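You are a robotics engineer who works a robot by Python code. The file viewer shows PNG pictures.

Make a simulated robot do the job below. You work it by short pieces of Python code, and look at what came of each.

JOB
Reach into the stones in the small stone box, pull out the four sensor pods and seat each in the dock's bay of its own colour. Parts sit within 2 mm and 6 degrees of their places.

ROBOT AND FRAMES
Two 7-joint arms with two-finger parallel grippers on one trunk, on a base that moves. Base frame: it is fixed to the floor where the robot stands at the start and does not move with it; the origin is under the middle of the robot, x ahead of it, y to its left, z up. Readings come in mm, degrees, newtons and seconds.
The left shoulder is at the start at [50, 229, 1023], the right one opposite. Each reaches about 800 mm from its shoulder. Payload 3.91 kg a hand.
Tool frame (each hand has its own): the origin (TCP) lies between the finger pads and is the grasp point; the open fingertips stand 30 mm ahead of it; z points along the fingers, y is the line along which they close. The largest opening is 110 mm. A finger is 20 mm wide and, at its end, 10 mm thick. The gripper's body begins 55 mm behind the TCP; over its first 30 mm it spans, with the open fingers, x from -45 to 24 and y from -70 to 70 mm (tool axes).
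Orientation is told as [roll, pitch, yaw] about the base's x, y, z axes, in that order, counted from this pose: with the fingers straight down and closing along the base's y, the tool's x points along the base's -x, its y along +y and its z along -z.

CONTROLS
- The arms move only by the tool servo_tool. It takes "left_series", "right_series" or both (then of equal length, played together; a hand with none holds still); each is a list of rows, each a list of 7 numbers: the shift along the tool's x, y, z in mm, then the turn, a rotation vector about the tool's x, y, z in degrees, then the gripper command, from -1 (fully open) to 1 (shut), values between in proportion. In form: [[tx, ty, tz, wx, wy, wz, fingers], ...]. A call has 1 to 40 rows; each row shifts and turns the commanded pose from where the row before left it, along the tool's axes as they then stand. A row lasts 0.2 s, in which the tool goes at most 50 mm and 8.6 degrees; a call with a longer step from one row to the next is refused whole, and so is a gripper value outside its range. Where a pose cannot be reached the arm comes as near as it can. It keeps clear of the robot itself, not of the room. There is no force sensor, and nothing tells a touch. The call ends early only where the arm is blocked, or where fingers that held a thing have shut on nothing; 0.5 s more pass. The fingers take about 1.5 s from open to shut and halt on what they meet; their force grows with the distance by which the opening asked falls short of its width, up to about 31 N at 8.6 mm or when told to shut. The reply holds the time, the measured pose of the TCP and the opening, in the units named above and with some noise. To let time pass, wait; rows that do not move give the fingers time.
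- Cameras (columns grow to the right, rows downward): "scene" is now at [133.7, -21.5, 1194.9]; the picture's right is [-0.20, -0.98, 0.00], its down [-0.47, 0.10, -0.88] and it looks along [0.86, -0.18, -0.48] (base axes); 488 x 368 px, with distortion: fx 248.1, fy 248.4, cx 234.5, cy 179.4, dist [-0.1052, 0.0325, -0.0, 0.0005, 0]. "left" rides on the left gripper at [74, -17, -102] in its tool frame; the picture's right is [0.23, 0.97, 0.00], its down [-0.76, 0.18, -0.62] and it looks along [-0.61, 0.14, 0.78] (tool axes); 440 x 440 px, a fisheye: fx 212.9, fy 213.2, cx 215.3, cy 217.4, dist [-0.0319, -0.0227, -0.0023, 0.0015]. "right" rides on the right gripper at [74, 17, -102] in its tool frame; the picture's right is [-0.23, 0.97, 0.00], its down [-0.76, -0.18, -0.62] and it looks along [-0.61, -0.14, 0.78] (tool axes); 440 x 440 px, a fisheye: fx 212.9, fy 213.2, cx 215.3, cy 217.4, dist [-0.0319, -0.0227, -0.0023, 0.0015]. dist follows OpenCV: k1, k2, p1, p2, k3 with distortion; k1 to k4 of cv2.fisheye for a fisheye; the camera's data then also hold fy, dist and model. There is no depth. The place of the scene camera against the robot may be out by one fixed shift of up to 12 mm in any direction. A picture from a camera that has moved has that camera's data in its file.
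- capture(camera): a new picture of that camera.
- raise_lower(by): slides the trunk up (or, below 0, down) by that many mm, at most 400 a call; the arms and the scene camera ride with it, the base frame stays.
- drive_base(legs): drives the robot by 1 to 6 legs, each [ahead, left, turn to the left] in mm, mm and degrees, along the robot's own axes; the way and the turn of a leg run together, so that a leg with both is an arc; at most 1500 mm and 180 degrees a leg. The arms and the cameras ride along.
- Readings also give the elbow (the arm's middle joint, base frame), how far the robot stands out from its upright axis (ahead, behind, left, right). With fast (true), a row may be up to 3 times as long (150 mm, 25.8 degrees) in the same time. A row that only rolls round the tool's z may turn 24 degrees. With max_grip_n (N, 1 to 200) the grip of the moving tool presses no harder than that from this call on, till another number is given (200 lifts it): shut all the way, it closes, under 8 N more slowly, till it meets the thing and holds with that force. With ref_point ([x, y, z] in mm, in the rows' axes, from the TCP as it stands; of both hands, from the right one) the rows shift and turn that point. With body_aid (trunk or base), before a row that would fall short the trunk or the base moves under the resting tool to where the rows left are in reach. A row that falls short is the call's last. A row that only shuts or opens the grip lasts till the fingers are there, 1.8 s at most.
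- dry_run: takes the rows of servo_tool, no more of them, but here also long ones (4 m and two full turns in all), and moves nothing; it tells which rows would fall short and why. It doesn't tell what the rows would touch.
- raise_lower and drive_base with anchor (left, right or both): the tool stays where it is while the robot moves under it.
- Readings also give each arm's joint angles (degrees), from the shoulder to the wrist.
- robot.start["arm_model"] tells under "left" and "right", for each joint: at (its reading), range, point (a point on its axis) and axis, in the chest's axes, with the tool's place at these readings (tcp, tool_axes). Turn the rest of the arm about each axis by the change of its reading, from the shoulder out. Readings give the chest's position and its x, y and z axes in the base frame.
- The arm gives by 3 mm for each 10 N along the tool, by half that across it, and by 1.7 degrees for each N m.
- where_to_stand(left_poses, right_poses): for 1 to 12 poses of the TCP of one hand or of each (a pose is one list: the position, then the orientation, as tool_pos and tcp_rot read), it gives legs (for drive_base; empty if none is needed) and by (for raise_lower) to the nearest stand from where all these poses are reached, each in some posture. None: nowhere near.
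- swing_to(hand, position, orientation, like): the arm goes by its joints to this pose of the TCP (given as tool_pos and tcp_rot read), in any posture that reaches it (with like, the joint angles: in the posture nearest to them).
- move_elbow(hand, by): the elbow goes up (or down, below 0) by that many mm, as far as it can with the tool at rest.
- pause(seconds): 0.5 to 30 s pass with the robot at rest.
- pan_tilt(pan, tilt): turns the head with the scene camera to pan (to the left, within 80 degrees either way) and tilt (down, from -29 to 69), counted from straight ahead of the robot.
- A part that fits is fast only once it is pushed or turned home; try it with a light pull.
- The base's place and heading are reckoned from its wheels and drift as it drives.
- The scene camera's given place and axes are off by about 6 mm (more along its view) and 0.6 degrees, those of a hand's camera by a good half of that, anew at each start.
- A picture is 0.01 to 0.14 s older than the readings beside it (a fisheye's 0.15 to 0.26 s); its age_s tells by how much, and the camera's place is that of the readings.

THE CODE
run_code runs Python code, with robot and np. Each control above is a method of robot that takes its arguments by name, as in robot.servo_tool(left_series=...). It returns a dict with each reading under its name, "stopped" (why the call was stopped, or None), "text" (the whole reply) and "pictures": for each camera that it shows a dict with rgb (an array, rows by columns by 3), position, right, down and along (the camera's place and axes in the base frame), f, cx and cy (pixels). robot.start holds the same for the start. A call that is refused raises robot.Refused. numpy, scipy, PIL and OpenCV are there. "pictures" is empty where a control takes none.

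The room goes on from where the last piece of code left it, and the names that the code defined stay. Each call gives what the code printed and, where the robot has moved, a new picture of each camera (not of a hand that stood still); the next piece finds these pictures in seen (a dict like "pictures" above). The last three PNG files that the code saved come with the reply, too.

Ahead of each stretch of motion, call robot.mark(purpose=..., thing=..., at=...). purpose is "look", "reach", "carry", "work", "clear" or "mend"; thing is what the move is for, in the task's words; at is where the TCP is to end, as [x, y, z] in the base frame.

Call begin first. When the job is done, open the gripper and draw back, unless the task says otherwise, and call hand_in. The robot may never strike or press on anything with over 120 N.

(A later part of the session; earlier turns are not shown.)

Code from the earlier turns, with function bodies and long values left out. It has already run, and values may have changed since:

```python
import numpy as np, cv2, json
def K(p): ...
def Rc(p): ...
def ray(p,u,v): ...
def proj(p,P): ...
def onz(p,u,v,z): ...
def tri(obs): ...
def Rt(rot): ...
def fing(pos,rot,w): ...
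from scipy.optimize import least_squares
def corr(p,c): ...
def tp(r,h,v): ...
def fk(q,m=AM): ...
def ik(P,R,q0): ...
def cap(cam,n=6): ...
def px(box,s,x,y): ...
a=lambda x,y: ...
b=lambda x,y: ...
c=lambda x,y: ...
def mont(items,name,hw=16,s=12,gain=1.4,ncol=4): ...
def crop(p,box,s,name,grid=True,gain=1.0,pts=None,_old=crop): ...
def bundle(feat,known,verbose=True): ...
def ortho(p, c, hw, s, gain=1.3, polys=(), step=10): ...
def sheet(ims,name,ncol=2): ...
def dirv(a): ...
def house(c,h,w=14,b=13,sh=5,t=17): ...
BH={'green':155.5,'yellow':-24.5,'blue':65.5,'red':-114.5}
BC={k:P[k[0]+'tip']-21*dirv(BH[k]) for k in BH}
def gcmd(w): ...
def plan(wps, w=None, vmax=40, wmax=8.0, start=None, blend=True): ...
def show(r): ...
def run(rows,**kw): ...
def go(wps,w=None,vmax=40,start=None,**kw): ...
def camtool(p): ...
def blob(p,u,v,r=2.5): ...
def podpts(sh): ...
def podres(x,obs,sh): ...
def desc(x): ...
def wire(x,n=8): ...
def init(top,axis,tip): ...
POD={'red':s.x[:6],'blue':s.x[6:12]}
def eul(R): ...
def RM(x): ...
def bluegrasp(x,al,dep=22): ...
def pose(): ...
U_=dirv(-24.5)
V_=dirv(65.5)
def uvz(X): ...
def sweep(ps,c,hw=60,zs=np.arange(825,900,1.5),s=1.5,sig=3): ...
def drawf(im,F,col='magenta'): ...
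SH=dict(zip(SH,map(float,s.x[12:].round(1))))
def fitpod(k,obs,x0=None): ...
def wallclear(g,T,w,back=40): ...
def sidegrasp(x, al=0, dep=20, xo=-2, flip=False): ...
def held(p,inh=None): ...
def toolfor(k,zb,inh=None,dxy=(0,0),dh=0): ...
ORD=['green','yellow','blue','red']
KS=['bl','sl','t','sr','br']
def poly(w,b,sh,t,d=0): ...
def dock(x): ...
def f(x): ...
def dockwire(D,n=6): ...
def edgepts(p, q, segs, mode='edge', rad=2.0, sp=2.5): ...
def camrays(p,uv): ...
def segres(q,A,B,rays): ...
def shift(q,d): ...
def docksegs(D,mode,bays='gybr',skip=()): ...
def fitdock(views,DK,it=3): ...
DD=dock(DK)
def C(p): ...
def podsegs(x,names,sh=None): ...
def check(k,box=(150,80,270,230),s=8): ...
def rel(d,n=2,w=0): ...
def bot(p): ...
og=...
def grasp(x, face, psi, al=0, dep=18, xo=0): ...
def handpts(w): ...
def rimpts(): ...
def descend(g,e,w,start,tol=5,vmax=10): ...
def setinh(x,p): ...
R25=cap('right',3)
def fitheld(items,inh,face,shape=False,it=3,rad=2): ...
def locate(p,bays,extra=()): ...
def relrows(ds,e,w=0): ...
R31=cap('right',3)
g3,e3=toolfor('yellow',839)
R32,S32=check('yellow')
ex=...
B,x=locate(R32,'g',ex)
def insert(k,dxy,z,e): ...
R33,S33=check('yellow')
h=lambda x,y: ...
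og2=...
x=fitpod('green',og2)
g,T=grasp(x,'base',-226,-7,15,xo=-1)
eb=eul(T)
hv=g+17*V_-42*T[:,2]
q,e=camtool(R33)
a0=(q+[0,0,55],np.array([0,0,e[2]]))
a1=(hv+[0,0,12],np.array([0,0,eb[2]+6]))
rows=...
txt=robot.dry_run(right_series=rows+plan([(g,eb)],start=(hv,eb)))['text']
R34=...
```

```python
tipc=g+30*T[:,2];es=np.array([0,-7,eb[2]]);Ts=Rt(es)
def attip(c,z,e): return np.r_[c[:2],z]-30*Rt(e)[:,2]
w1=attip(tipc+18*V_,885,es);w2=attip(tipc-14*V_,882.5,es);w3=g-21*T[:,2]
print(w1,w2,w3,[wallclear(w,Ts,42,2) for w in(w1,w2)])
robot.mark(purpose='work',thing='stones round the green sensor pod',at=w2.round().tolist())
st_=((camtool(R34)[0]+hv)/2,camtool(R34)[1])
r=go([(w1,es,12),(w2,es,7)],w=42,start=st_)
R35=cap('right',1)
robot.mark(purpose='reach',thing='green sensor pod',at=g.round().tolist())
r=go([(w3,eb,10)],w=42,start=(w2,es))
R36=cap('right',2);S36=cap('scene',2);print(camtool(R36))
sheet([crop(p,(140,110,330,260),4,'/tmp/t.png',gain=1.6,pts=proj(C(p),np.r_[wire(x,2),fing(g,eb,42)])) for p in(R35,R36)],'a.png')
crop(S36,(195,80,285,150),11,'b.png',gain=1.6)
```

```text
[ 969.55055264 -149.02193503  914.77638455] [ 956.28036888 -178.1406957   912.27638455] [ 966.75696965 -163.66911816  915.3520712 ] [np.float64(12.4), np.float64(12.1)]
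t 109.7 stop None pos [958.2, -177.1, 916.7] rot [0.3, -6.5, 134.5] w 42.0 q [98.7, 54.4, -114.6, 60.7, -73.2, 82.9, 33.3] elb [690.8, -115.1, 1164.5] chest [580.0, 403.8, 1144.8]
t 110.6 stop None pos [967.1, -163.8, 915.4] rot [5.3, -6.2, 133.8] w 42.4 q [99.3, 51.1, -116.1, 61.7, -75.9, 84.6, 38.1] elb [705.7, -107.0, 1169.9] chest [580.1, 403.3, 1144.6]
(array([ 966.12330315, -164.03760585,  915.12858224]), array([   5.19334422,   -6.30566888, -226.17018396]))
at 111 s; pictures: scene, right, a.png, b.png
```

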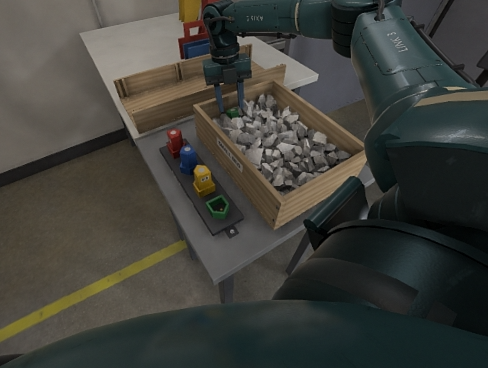

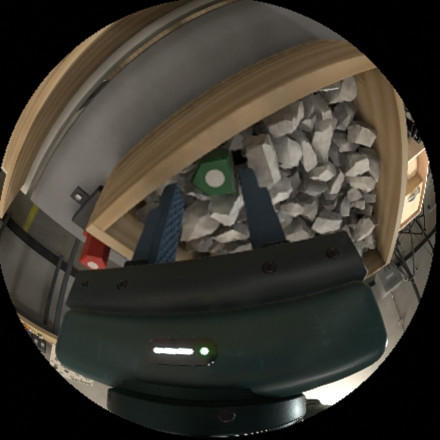

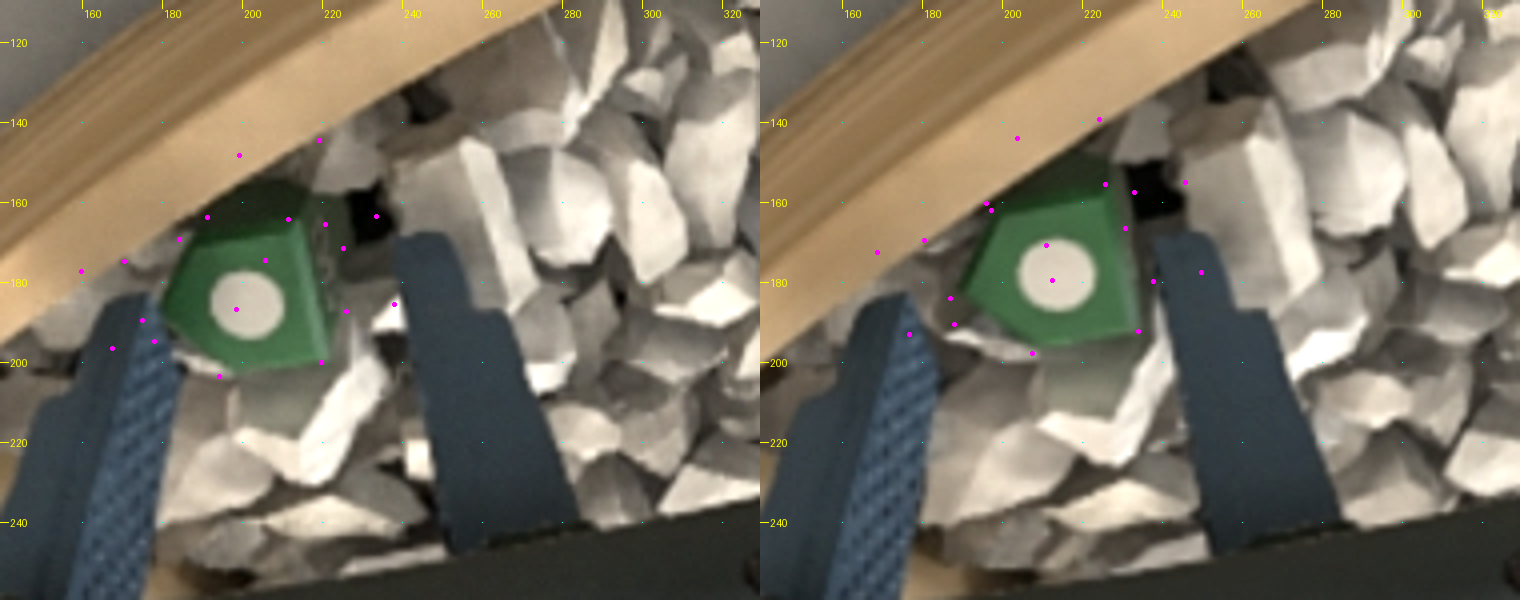

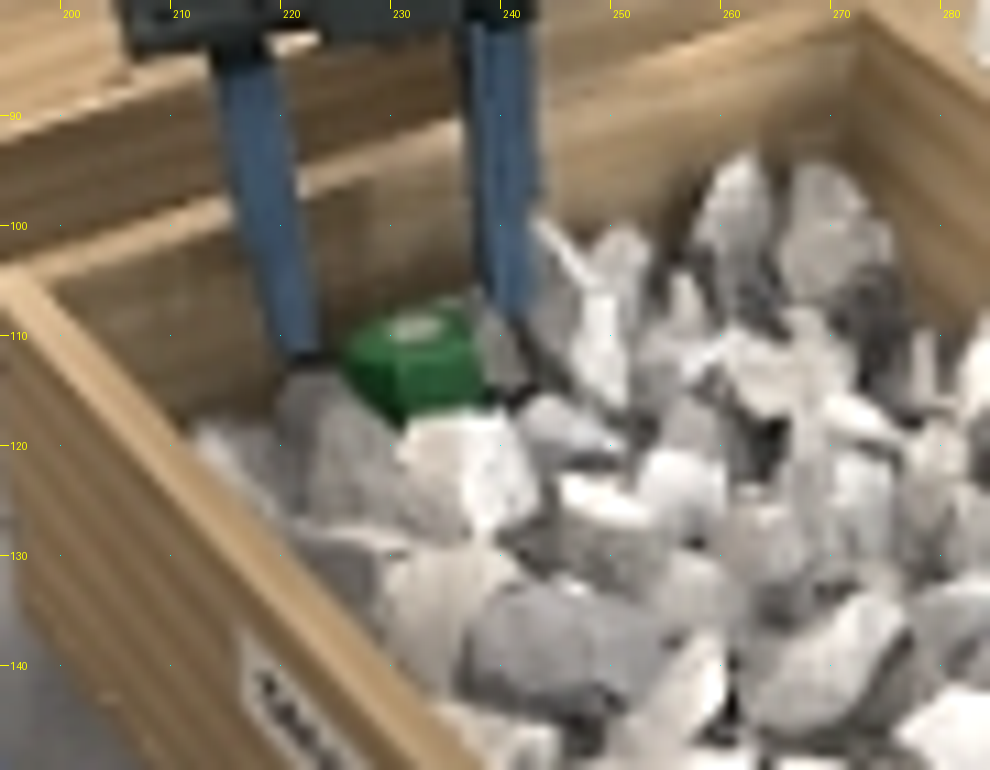

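```python
POD['green'][:3]+=T@np.array([1.2,.8,0]);g=g+T@np.array([1.2,.3,0])
r=go([(g,eb)],w=42,vmax=8,start=camtool(R36))
R37=cap('right',1);err=T.T@((camtool(R37)[0]+r['right_tool_pos'])/2-g);print(err)
if np.linalg.norm(err)<5 and not r['stopped']: r=run([[0,0,0,0,0,0,1]])
R38=cap('right',1)
sheet([crop(p,(140,110,300,260),5,'/tmp/t.png',gain=1.7,pts=proj(C(p),wire(POD['green'],2))) for p in(R37,R38)],'a.png')
```

```text
t 112.6 stop None pos [965.8, -162.9, 893.5] rot [5.2, -6.4, 134.9] w 42.4 q [96.7, 50.8, -116.1, 61.1, -76.1, 82.2, 36.9] elb [710.0, -105.9, 1160.1] chest [579.7, 402.6, 1144.5]
[ 0.08356409 -1.18739029  1.11679994]
t 113.3 stop None pos [965.8, -163.1, 893.7] rot [5.3, -6.3, 134.9] w 33.2 q [96.7, 50.8, -116.1, 61.1, -76.1, 82.2, 36.9] elb [710.0, -105.9, 1160.1] chest [579.6, 402.6, 1144.5]
at 113 s; pictures: scene, right, a.png
```

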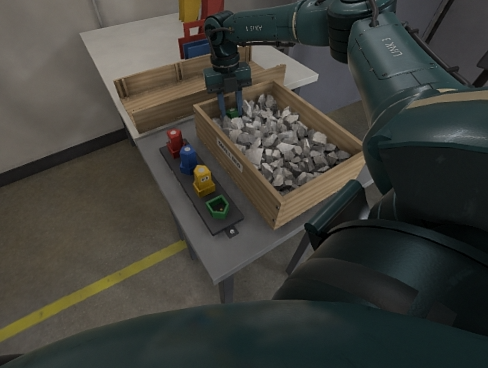

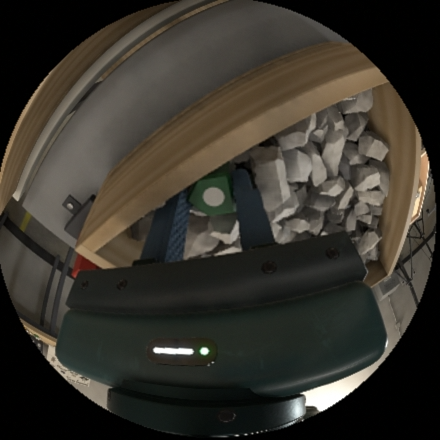

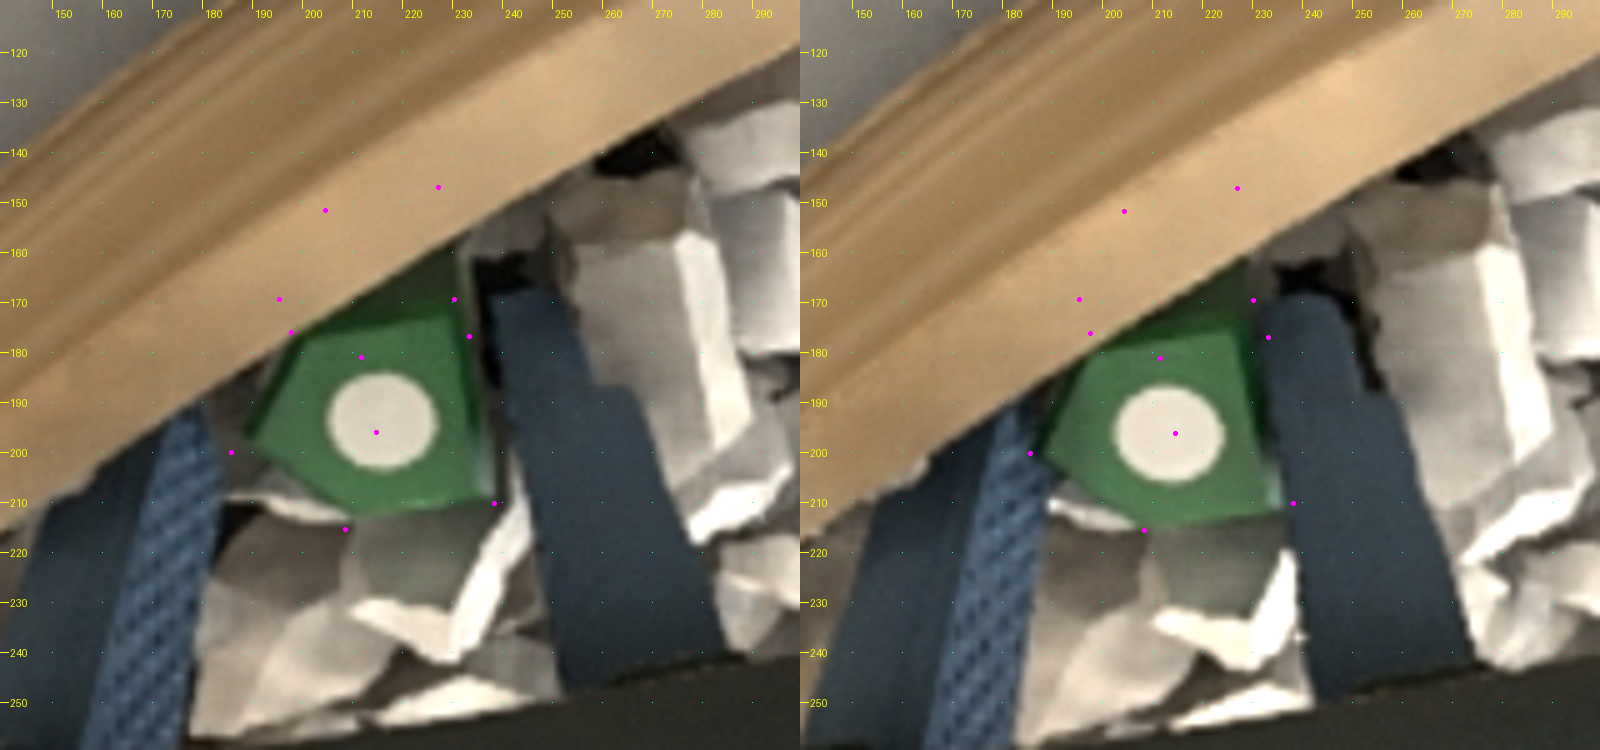

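```python
INH=setinh(POD['green'],R38);q,e=g,eb
robot.mark(purpose='carry',thing='green sensor pod',at=toolfor('green',810)[0].round().tolist())
r=go([(q+[0,0,20]+2*U_,e,8),(q+[0,0,62]+4*U_,e,14),(q+[0,0,98]-6*U_,e+[-2,2,6],30),([925,-115,1008],[0,0,-200])],w=0,start=(q,e))
R39=cap('right',3);S39=cap('scene',3);print(camtool(R39),toolfor('green',810))
u,v=proj(C(S39),held(R39)[:3]).astype(int)
sheet([crop(R39,(165,120,265,230),7,'/tmp/t.png',gain=1.7,pts=proj(C(R39),wire(held(R39),2))),crop(S39,(u-25,v-15,u+25,v+40),14,'/tmp/t.png',gain=1.7,pts=proj(C(S39),wire(held(R39),2)))],'a.png')
xx=held(R39);print({k:proj(C(S39),xx[:3]+RM(xx)@d).round(1).tolist() for k,d in podpts(SH).items()})
```

```text
t 116.2 stop None pos [926.8, -114.0, 1007.0] rot [0.0, 0.1, 160.5] w 32.7 q [114.7, 65.3, -113.5, 89.9, -80.0, 89.2, 26.8] elb [626.9, -131.3, 1197.2] chest [579.7, 402.6, 1144.5]
(array([ 926.66289243, -113.78733841, 1007.83499433]), array([ 7.68254680e-03,  4.11313513e-02, -1.99609648e+02])) (array([829.44833092,  76.02294156, 890.25934122]), array([   0.19636194,    6.98213334, -114.18632684]))
{'d': [232.9, 81.1], 'bl': [241.7, 82.6], 'bl_': [242.5, 107.9], 'sl': [234.2, 85.3], 'sl_': [235.5, 110.9], 't': [225.7, 84.8], 't_': [227.6, 110.3], 'sr': [226.3, 81.2], 'sr_': [228.1, 106.2], 'br': [233.7, 78.6], 'br_': [235.0, 103.4]}
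at 116 s; pictures: scene, right, a.png
```

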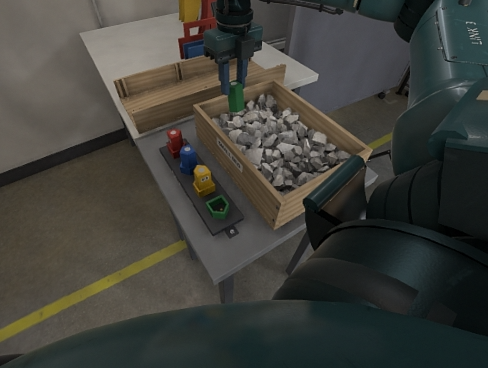

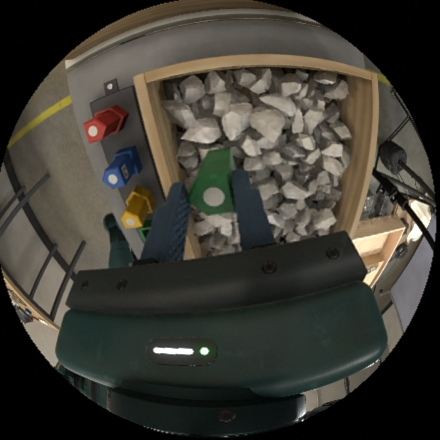

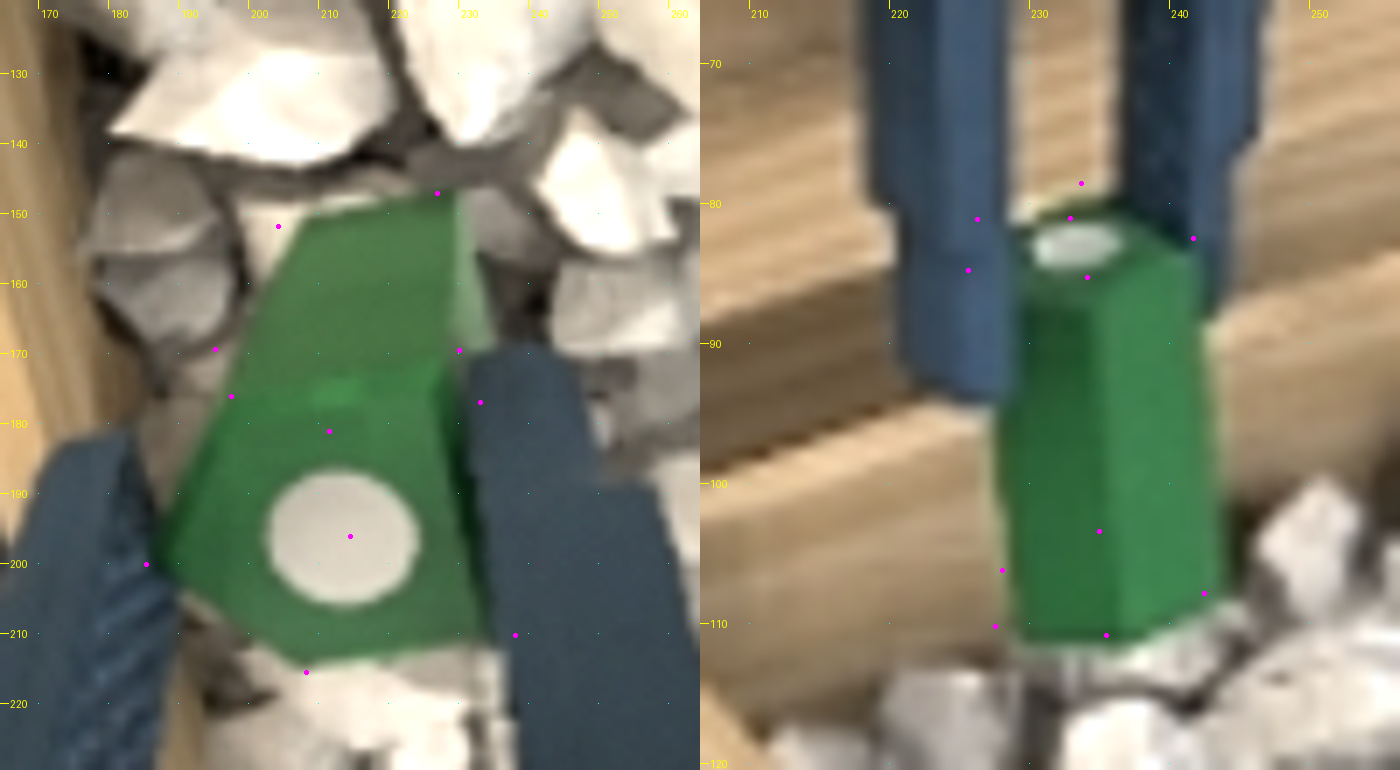

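```python
h=lambda x,y:px((165,120),7,x,y)
itR=(R39,R39,['br_-sr_','br-br_','t-sl','sl-bl'],[('d',*h(343,537),2),('br_',*h(455,189)),('sr_',*h(301,215)),('sl',*h(302,666)),('t',*h(153,566),.5)])
itS=(S39,R39,['bl-bl_','sl-sl_','t_-sl_','sl_-bl_'],[('d',233.5,83),('t_',228.7,111.7),('sl_',236.7,111.7),('bl_',244,108.2)])
INH,_=fitheld([itR,itS],INH,'base')
for it_ in(itR,itS): print(np.round(podres(held(R39),[(it_[0],*o) for o in it_[3]],SH),1))
g1,e1=toolfor('green',925);g2,e2=toolfor('green',865);g3,e3=toolfor('green',840);print(g3,e3)
rows=plan([(g1,e1),(g2,e2,30),(g3,e3,14)],w=0,start=camtool(R39));txt=robot.dry_run(right_series=rows)['text'];print(len(rows),txt)
if 'every' in txt and abs(e3[0])<12 and abs(e3[1])<15:
    r=run(rows);R40,S40=check('green')
    ex=['gbri-gsri','gbr-gsr','gbr_-gsr_','gsr-gt','gbl-gbr']
    B,x=locate(R40,'',ex);print(BC['green']-B)
```

```text
inh [ 1.1  2.9 15.9] axis [ 0.104 -0.052 -0.993] side [-0.995 -0.009 -0.103] foot [-5.8  6.3 82.2] shape [14.7 13.   7.7 19.8 66.8] off [ 0.   0.   0.  -1.3 -0.1 -0.5] rms 0.46
[-0.   0.8  0.3 -0.1 -0.3  0.4  0.   0.4 -0.5 -0.4]
[-0.6 -0.7 -0.1 -0.7 -0.3 -0.2 -0.6 -0.1]
[831.76242708  76.5324207  922.53978201] [  -2.97922973    5.95317766 -114.48887794]
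16 every row is in reach
t 120.0 stop None pos [831.8, 77.6, 922.5] rot [-3.2, 5.8, -114.4] w 32.7 q [105.5, 69.6, -114.9, 130.7, -87.6, 74.5, -22.0] elb [611.2, -138.6, 1168.8] chest [579.4, 402.3, 1146.3]
top [833.   76.7 906. ] axis [0.005 0.005 1.   ] tilt 0.4 tip [-0.909  0.417  0.003] head 155.4 side [-0.417 -0.909  0.007] bottom [832.7  76.4 839.2]
bay [834.8  78.2 832.5] 155.3
shift [ 0.45  0.92  0.43  0.04 -0.02 -0.01] rms 0.61 foot [833.2  77.5 839.6]
[ 1.58884625  0.7559428  -7.08626977]
at 120 s; pictures: scene, right, a.png, b.png
```

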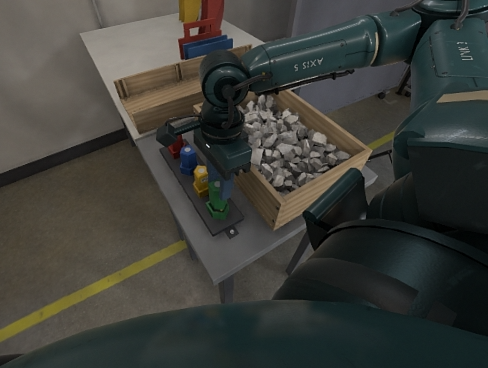

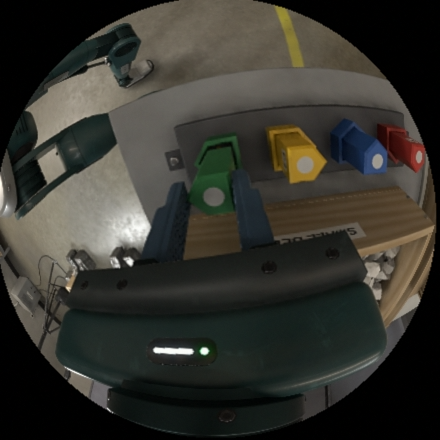

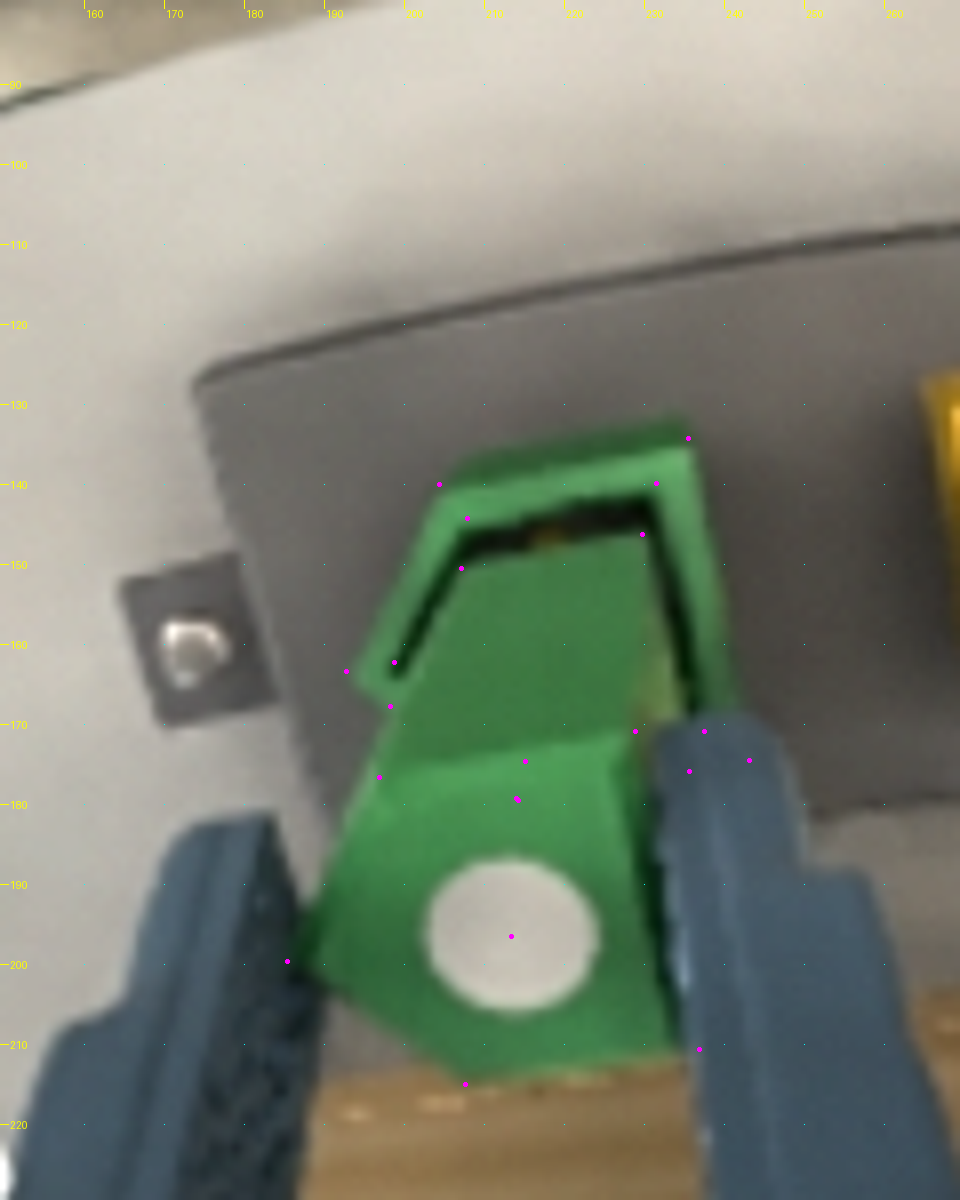

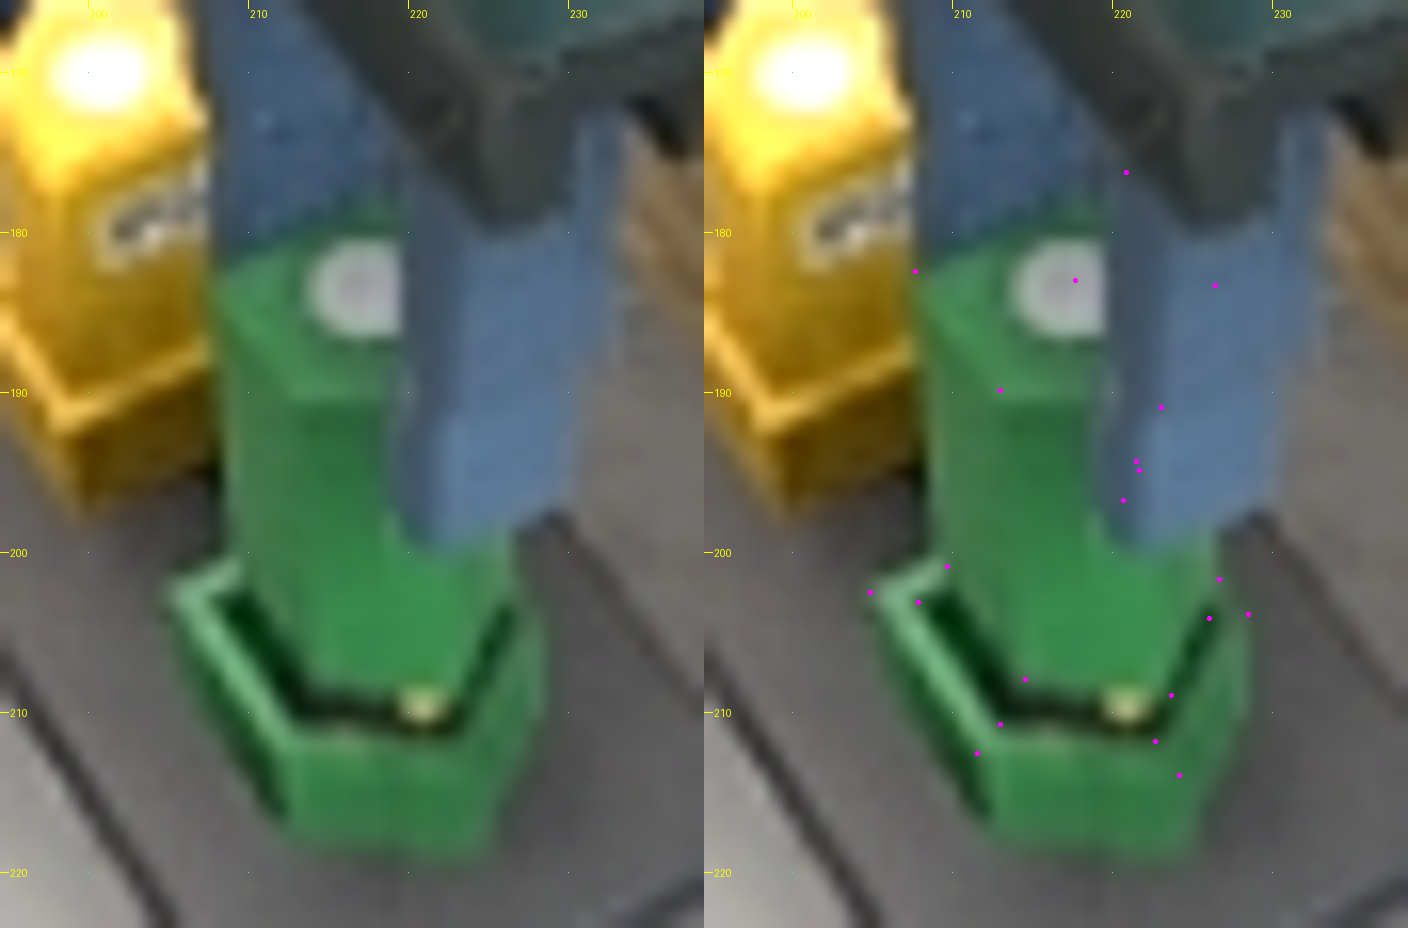

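```python
insert('green',(1.6,0.5),839.5,e3)
R41,S41=check('green');locate(R41,'',ex)
```

```text
t 120.9 stop None pos [832.4, 78.1, 908.2] rot [-3.3, 6.0, -114.6] w 32.7 q [103.3, 69.1, -115.7, 129.8, -89.5, 72.4, -22.2] elb [612.6, -136.3, 1166.2] chest [579.5, 402.5, 1146.3]
after entry [835.6  78.1 825.3]
t 121.9 stop None pos [833.8, 78.1, 894.5] rot [-3.3, 5.6, -114.6] w 32.8 q [101.2, 68.3, -116.4, 129.1, -91.7, 70.8, -21.8] elb [619.8, -138.0, 1164.6] chest [578.1, 403.9, 1146.5]
top [837.3  78.9 878.7] axis [0.005 0.003 1.   ] tilt 0.3 tip [-0.909  0.417  0.003] head 155.3 side [-0.417 -0.909  0.005] bottom [836.9  78.7 811.9]
bay [834.8  78.2 832.5] 155.3
shift [-1.32 -0.71  1.6   0.    0.02 -0.  ] rms 1.06 foot [835.5  78.  813.5]
at 122 s; pictures: scene, right, a.png, b.png
```

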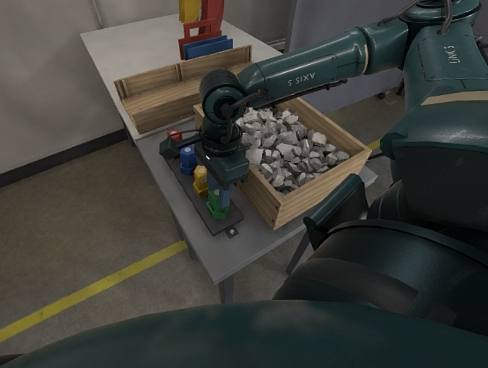

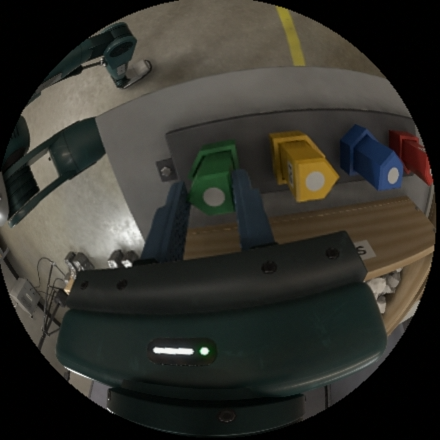

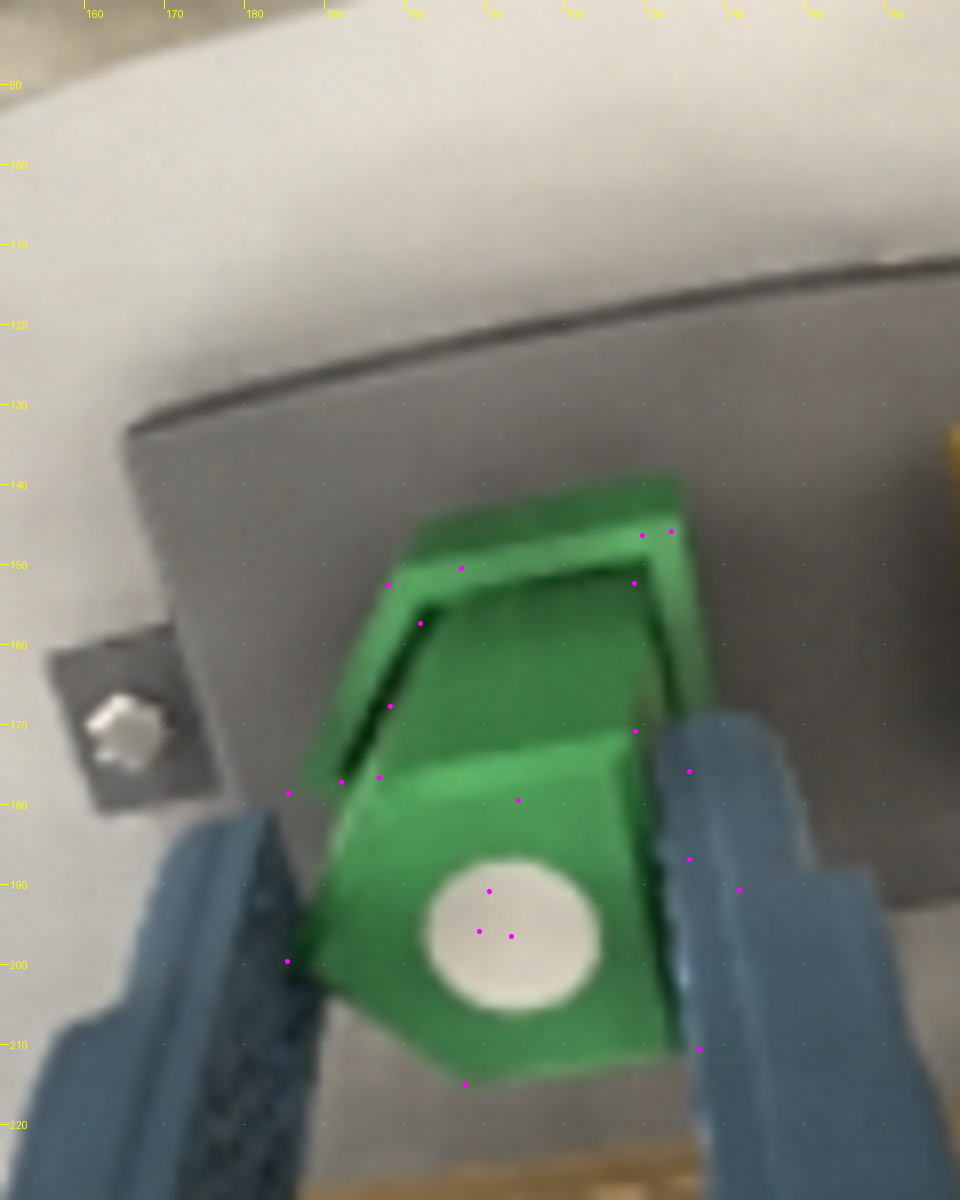

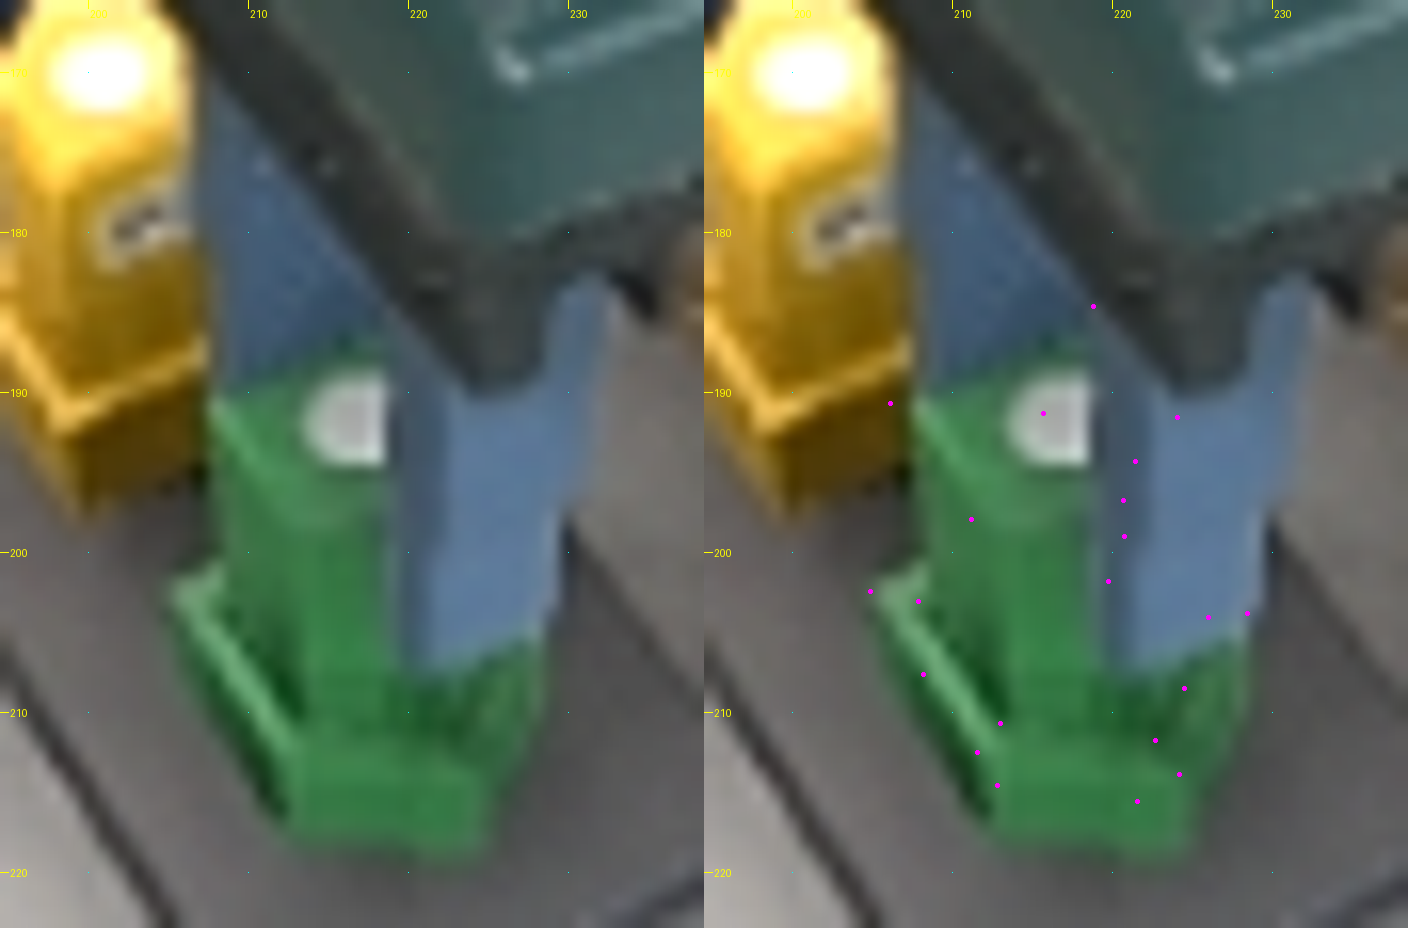

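```python
q,e=camtool(R41)
robot.mark(purpose='clear',thing='green sensor pod',at=[870,-15,1020])
r=run(relrows([[0,0,5]],e)+[[0,0,0,0,0,0,gcmd(44)]])
rows=plan([(q+[0,0,38],e,20),([870,-15,1020],[0,0,-114.6])],w=44,start=(q,e))
for row in rows[3:]: row[6]=-1
r=run(rows)
R42=cap('right',5);S42=cap('scene',5);L42=cap('left',4)
SEAT={k:init(np.r_[BC[k][:2],877.5],[0,0,1],dirv(BH[k])) for k in ORD}
top=np.concatenate([[SEAT[k][:3]+RM(SEAT[k])@podpts(SH)[n] for n in KS+['d']] for k in ORD]);rim=np.array([DD[k[0]+n] for k in ORD for n in KS])
crop(R42,(100,30,380,150),5,'a.png',gain=1.4,pts=proj(C(R42),np.r_[top,rim]))
crop(S42,(120,60,390,295),5,'b.png',gain=1.6,pts=proj(C(S42),top[5::6]))
for k in ORD:
    o=[blob(p,*proj(C(p),SEAT[k][:3]),r=rr) for p,rr in((S42,4),(L42,3))]
    print(k,[(np.array(z[1:])-proj(C(z[0]),SEAT[k][:3])).round(2) for z in o])
```

```text
t 122.6 stop None pos [832.9, 75.5, 893.7] rot [-3.3, 5.7, -114.6] w 43.5 q [101.1, 68.6, -116.4, 129.1, -91.8, 70.8, -22.0] elb [616.7, -136.1, 1163.1] chest [578.6, 403.2, 1146.3]
t 124.4 stop None pos [867.8, -18.0, 1019.6] rot [-0.2, 0.6, -114.6] w 110.0 q [116.5, 72.0, -108.3, 115.2, -79.3, 92.6, -38.5] elb [591.3, -136.9, 1188.0] chest [578.7, 403.0, 1145.8]
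green [array([ 0.07, -0.02]), array([-0.26,  0.78])]
yellow [array([ 0.16, -0.15]), array([-0.38,  0.04])]
blue [array([0.04, 0.07]), array([-0.19,  0.64])]
red [array([-0.1 ,  0.32]), array([0.03, 0.55])]
at 124 s; pictures: scene, right, a.png, b.png
```

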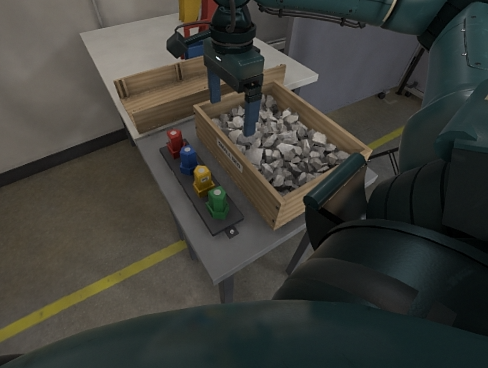

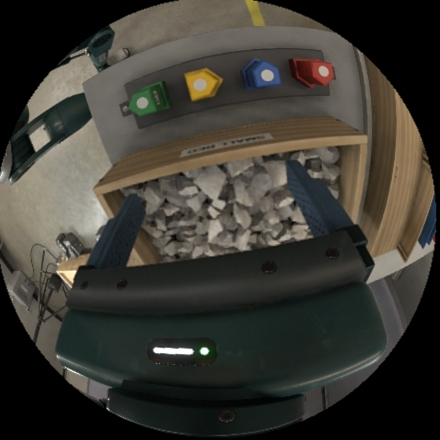

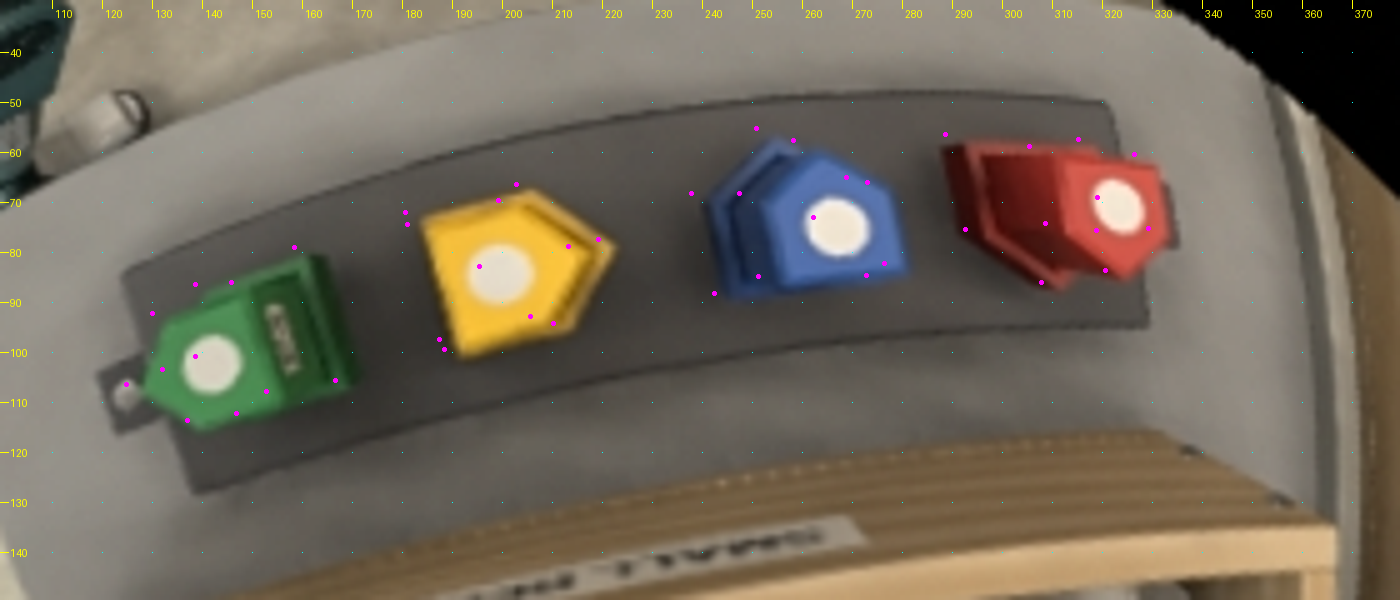

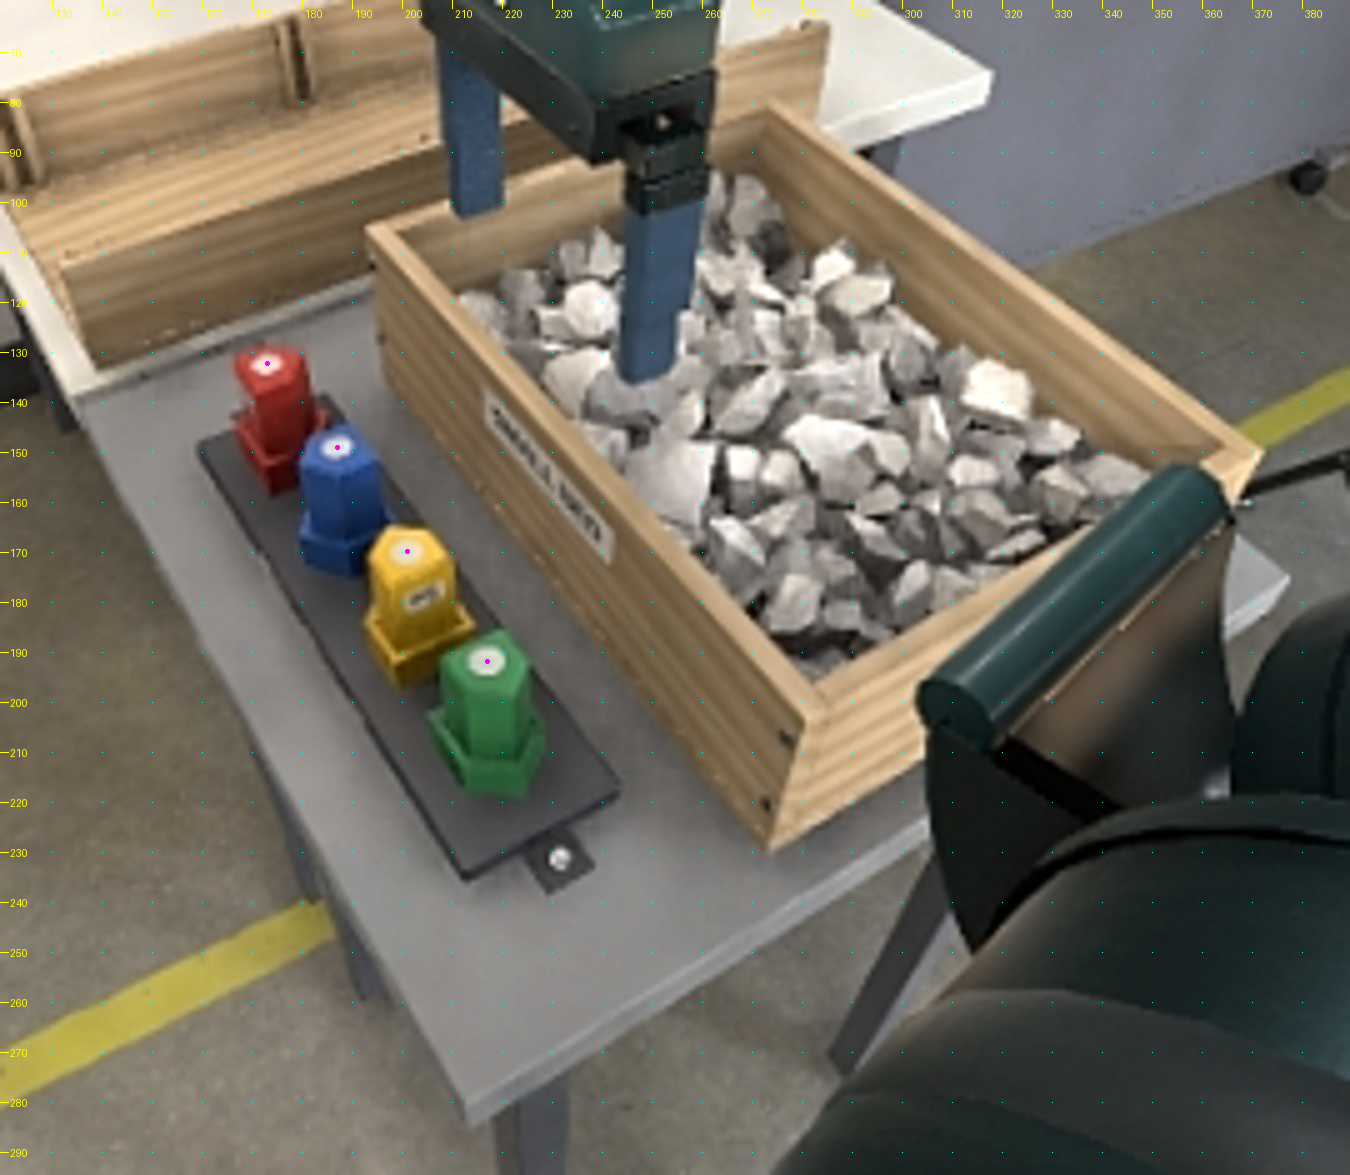

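```python
R43=cap('right',5);S43=cap('scene',5);L43=cap('left',3)
sg=[tuple(DD[j] for j in n.split('-')) for n in['ysl-yt','yt-ysr','bt-bsl','bsl-bbl','rbl-rbr','rbr-rsr','rsr-rt','gbr-gsr','gbr-gbl']]
ds={k:blob(R43,*proj(C(R43),SEAT[k][:3]),r=6)[1:] for k in ORD}
def disc(p,u,v):
    m=(p['rgb'].min(2)>120).astype(np.uint8);n,l,s_,c_=cv2.connectedComponentsWithStats(m);return c_[l[int(round(v)),int(round(u))]]
ds={k:disc(R43,*v) for k,v in ds.items()}
x=least_squares(lambda x:np.r_[np.concatenate([proj(shift(C(R43),x),SEAT[k][:3])-ds[k] for k in ORD]),x[3:]*5],np.zeros(6)).x
for _ in range(3):
    obs=[camrays(R43,z) for z in edgepts(R43,shift(C(R43),x),sg,rad=1.8)]
    x=least_squares(lambda x:np.concatenate([segres(shift(C(R43),x),A,B,ry)/.5 for (A,B),ry in zip(sg,obs)]+[x/[3,3,3,.15,.15,.15]]),x,loss='soft_l1').x
q=shift(C(R43),x)
for k in ORD:
    X,res=tri([(q,*ds[k]),(C(S43),*blob(S43,*proj(C(S43),SEAT[k][:3]),r=4)[1:])]);print(k,(X-SEAT[k][:3]).round(1))
crop(R43,(100,30,380,150),5,'a.png',gain=1.4,pts=proj(q,np.r_[top,rim]))
sheet([crop(p,(0,0,440,330),2,'/tmp/t.png',gain=1.4,grid=False) for p in(R43,R39,R31,L43)],'b.png')
```

```text
green [ 0.4 -0.6 -1. ]
yellow [ 0.2 -0.3  0.1]
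blue [ 0.2 -0.2 -0.5]
red [ 0.   0.7 -0.6]
at 124 s; pictures: a.png, b.png
```

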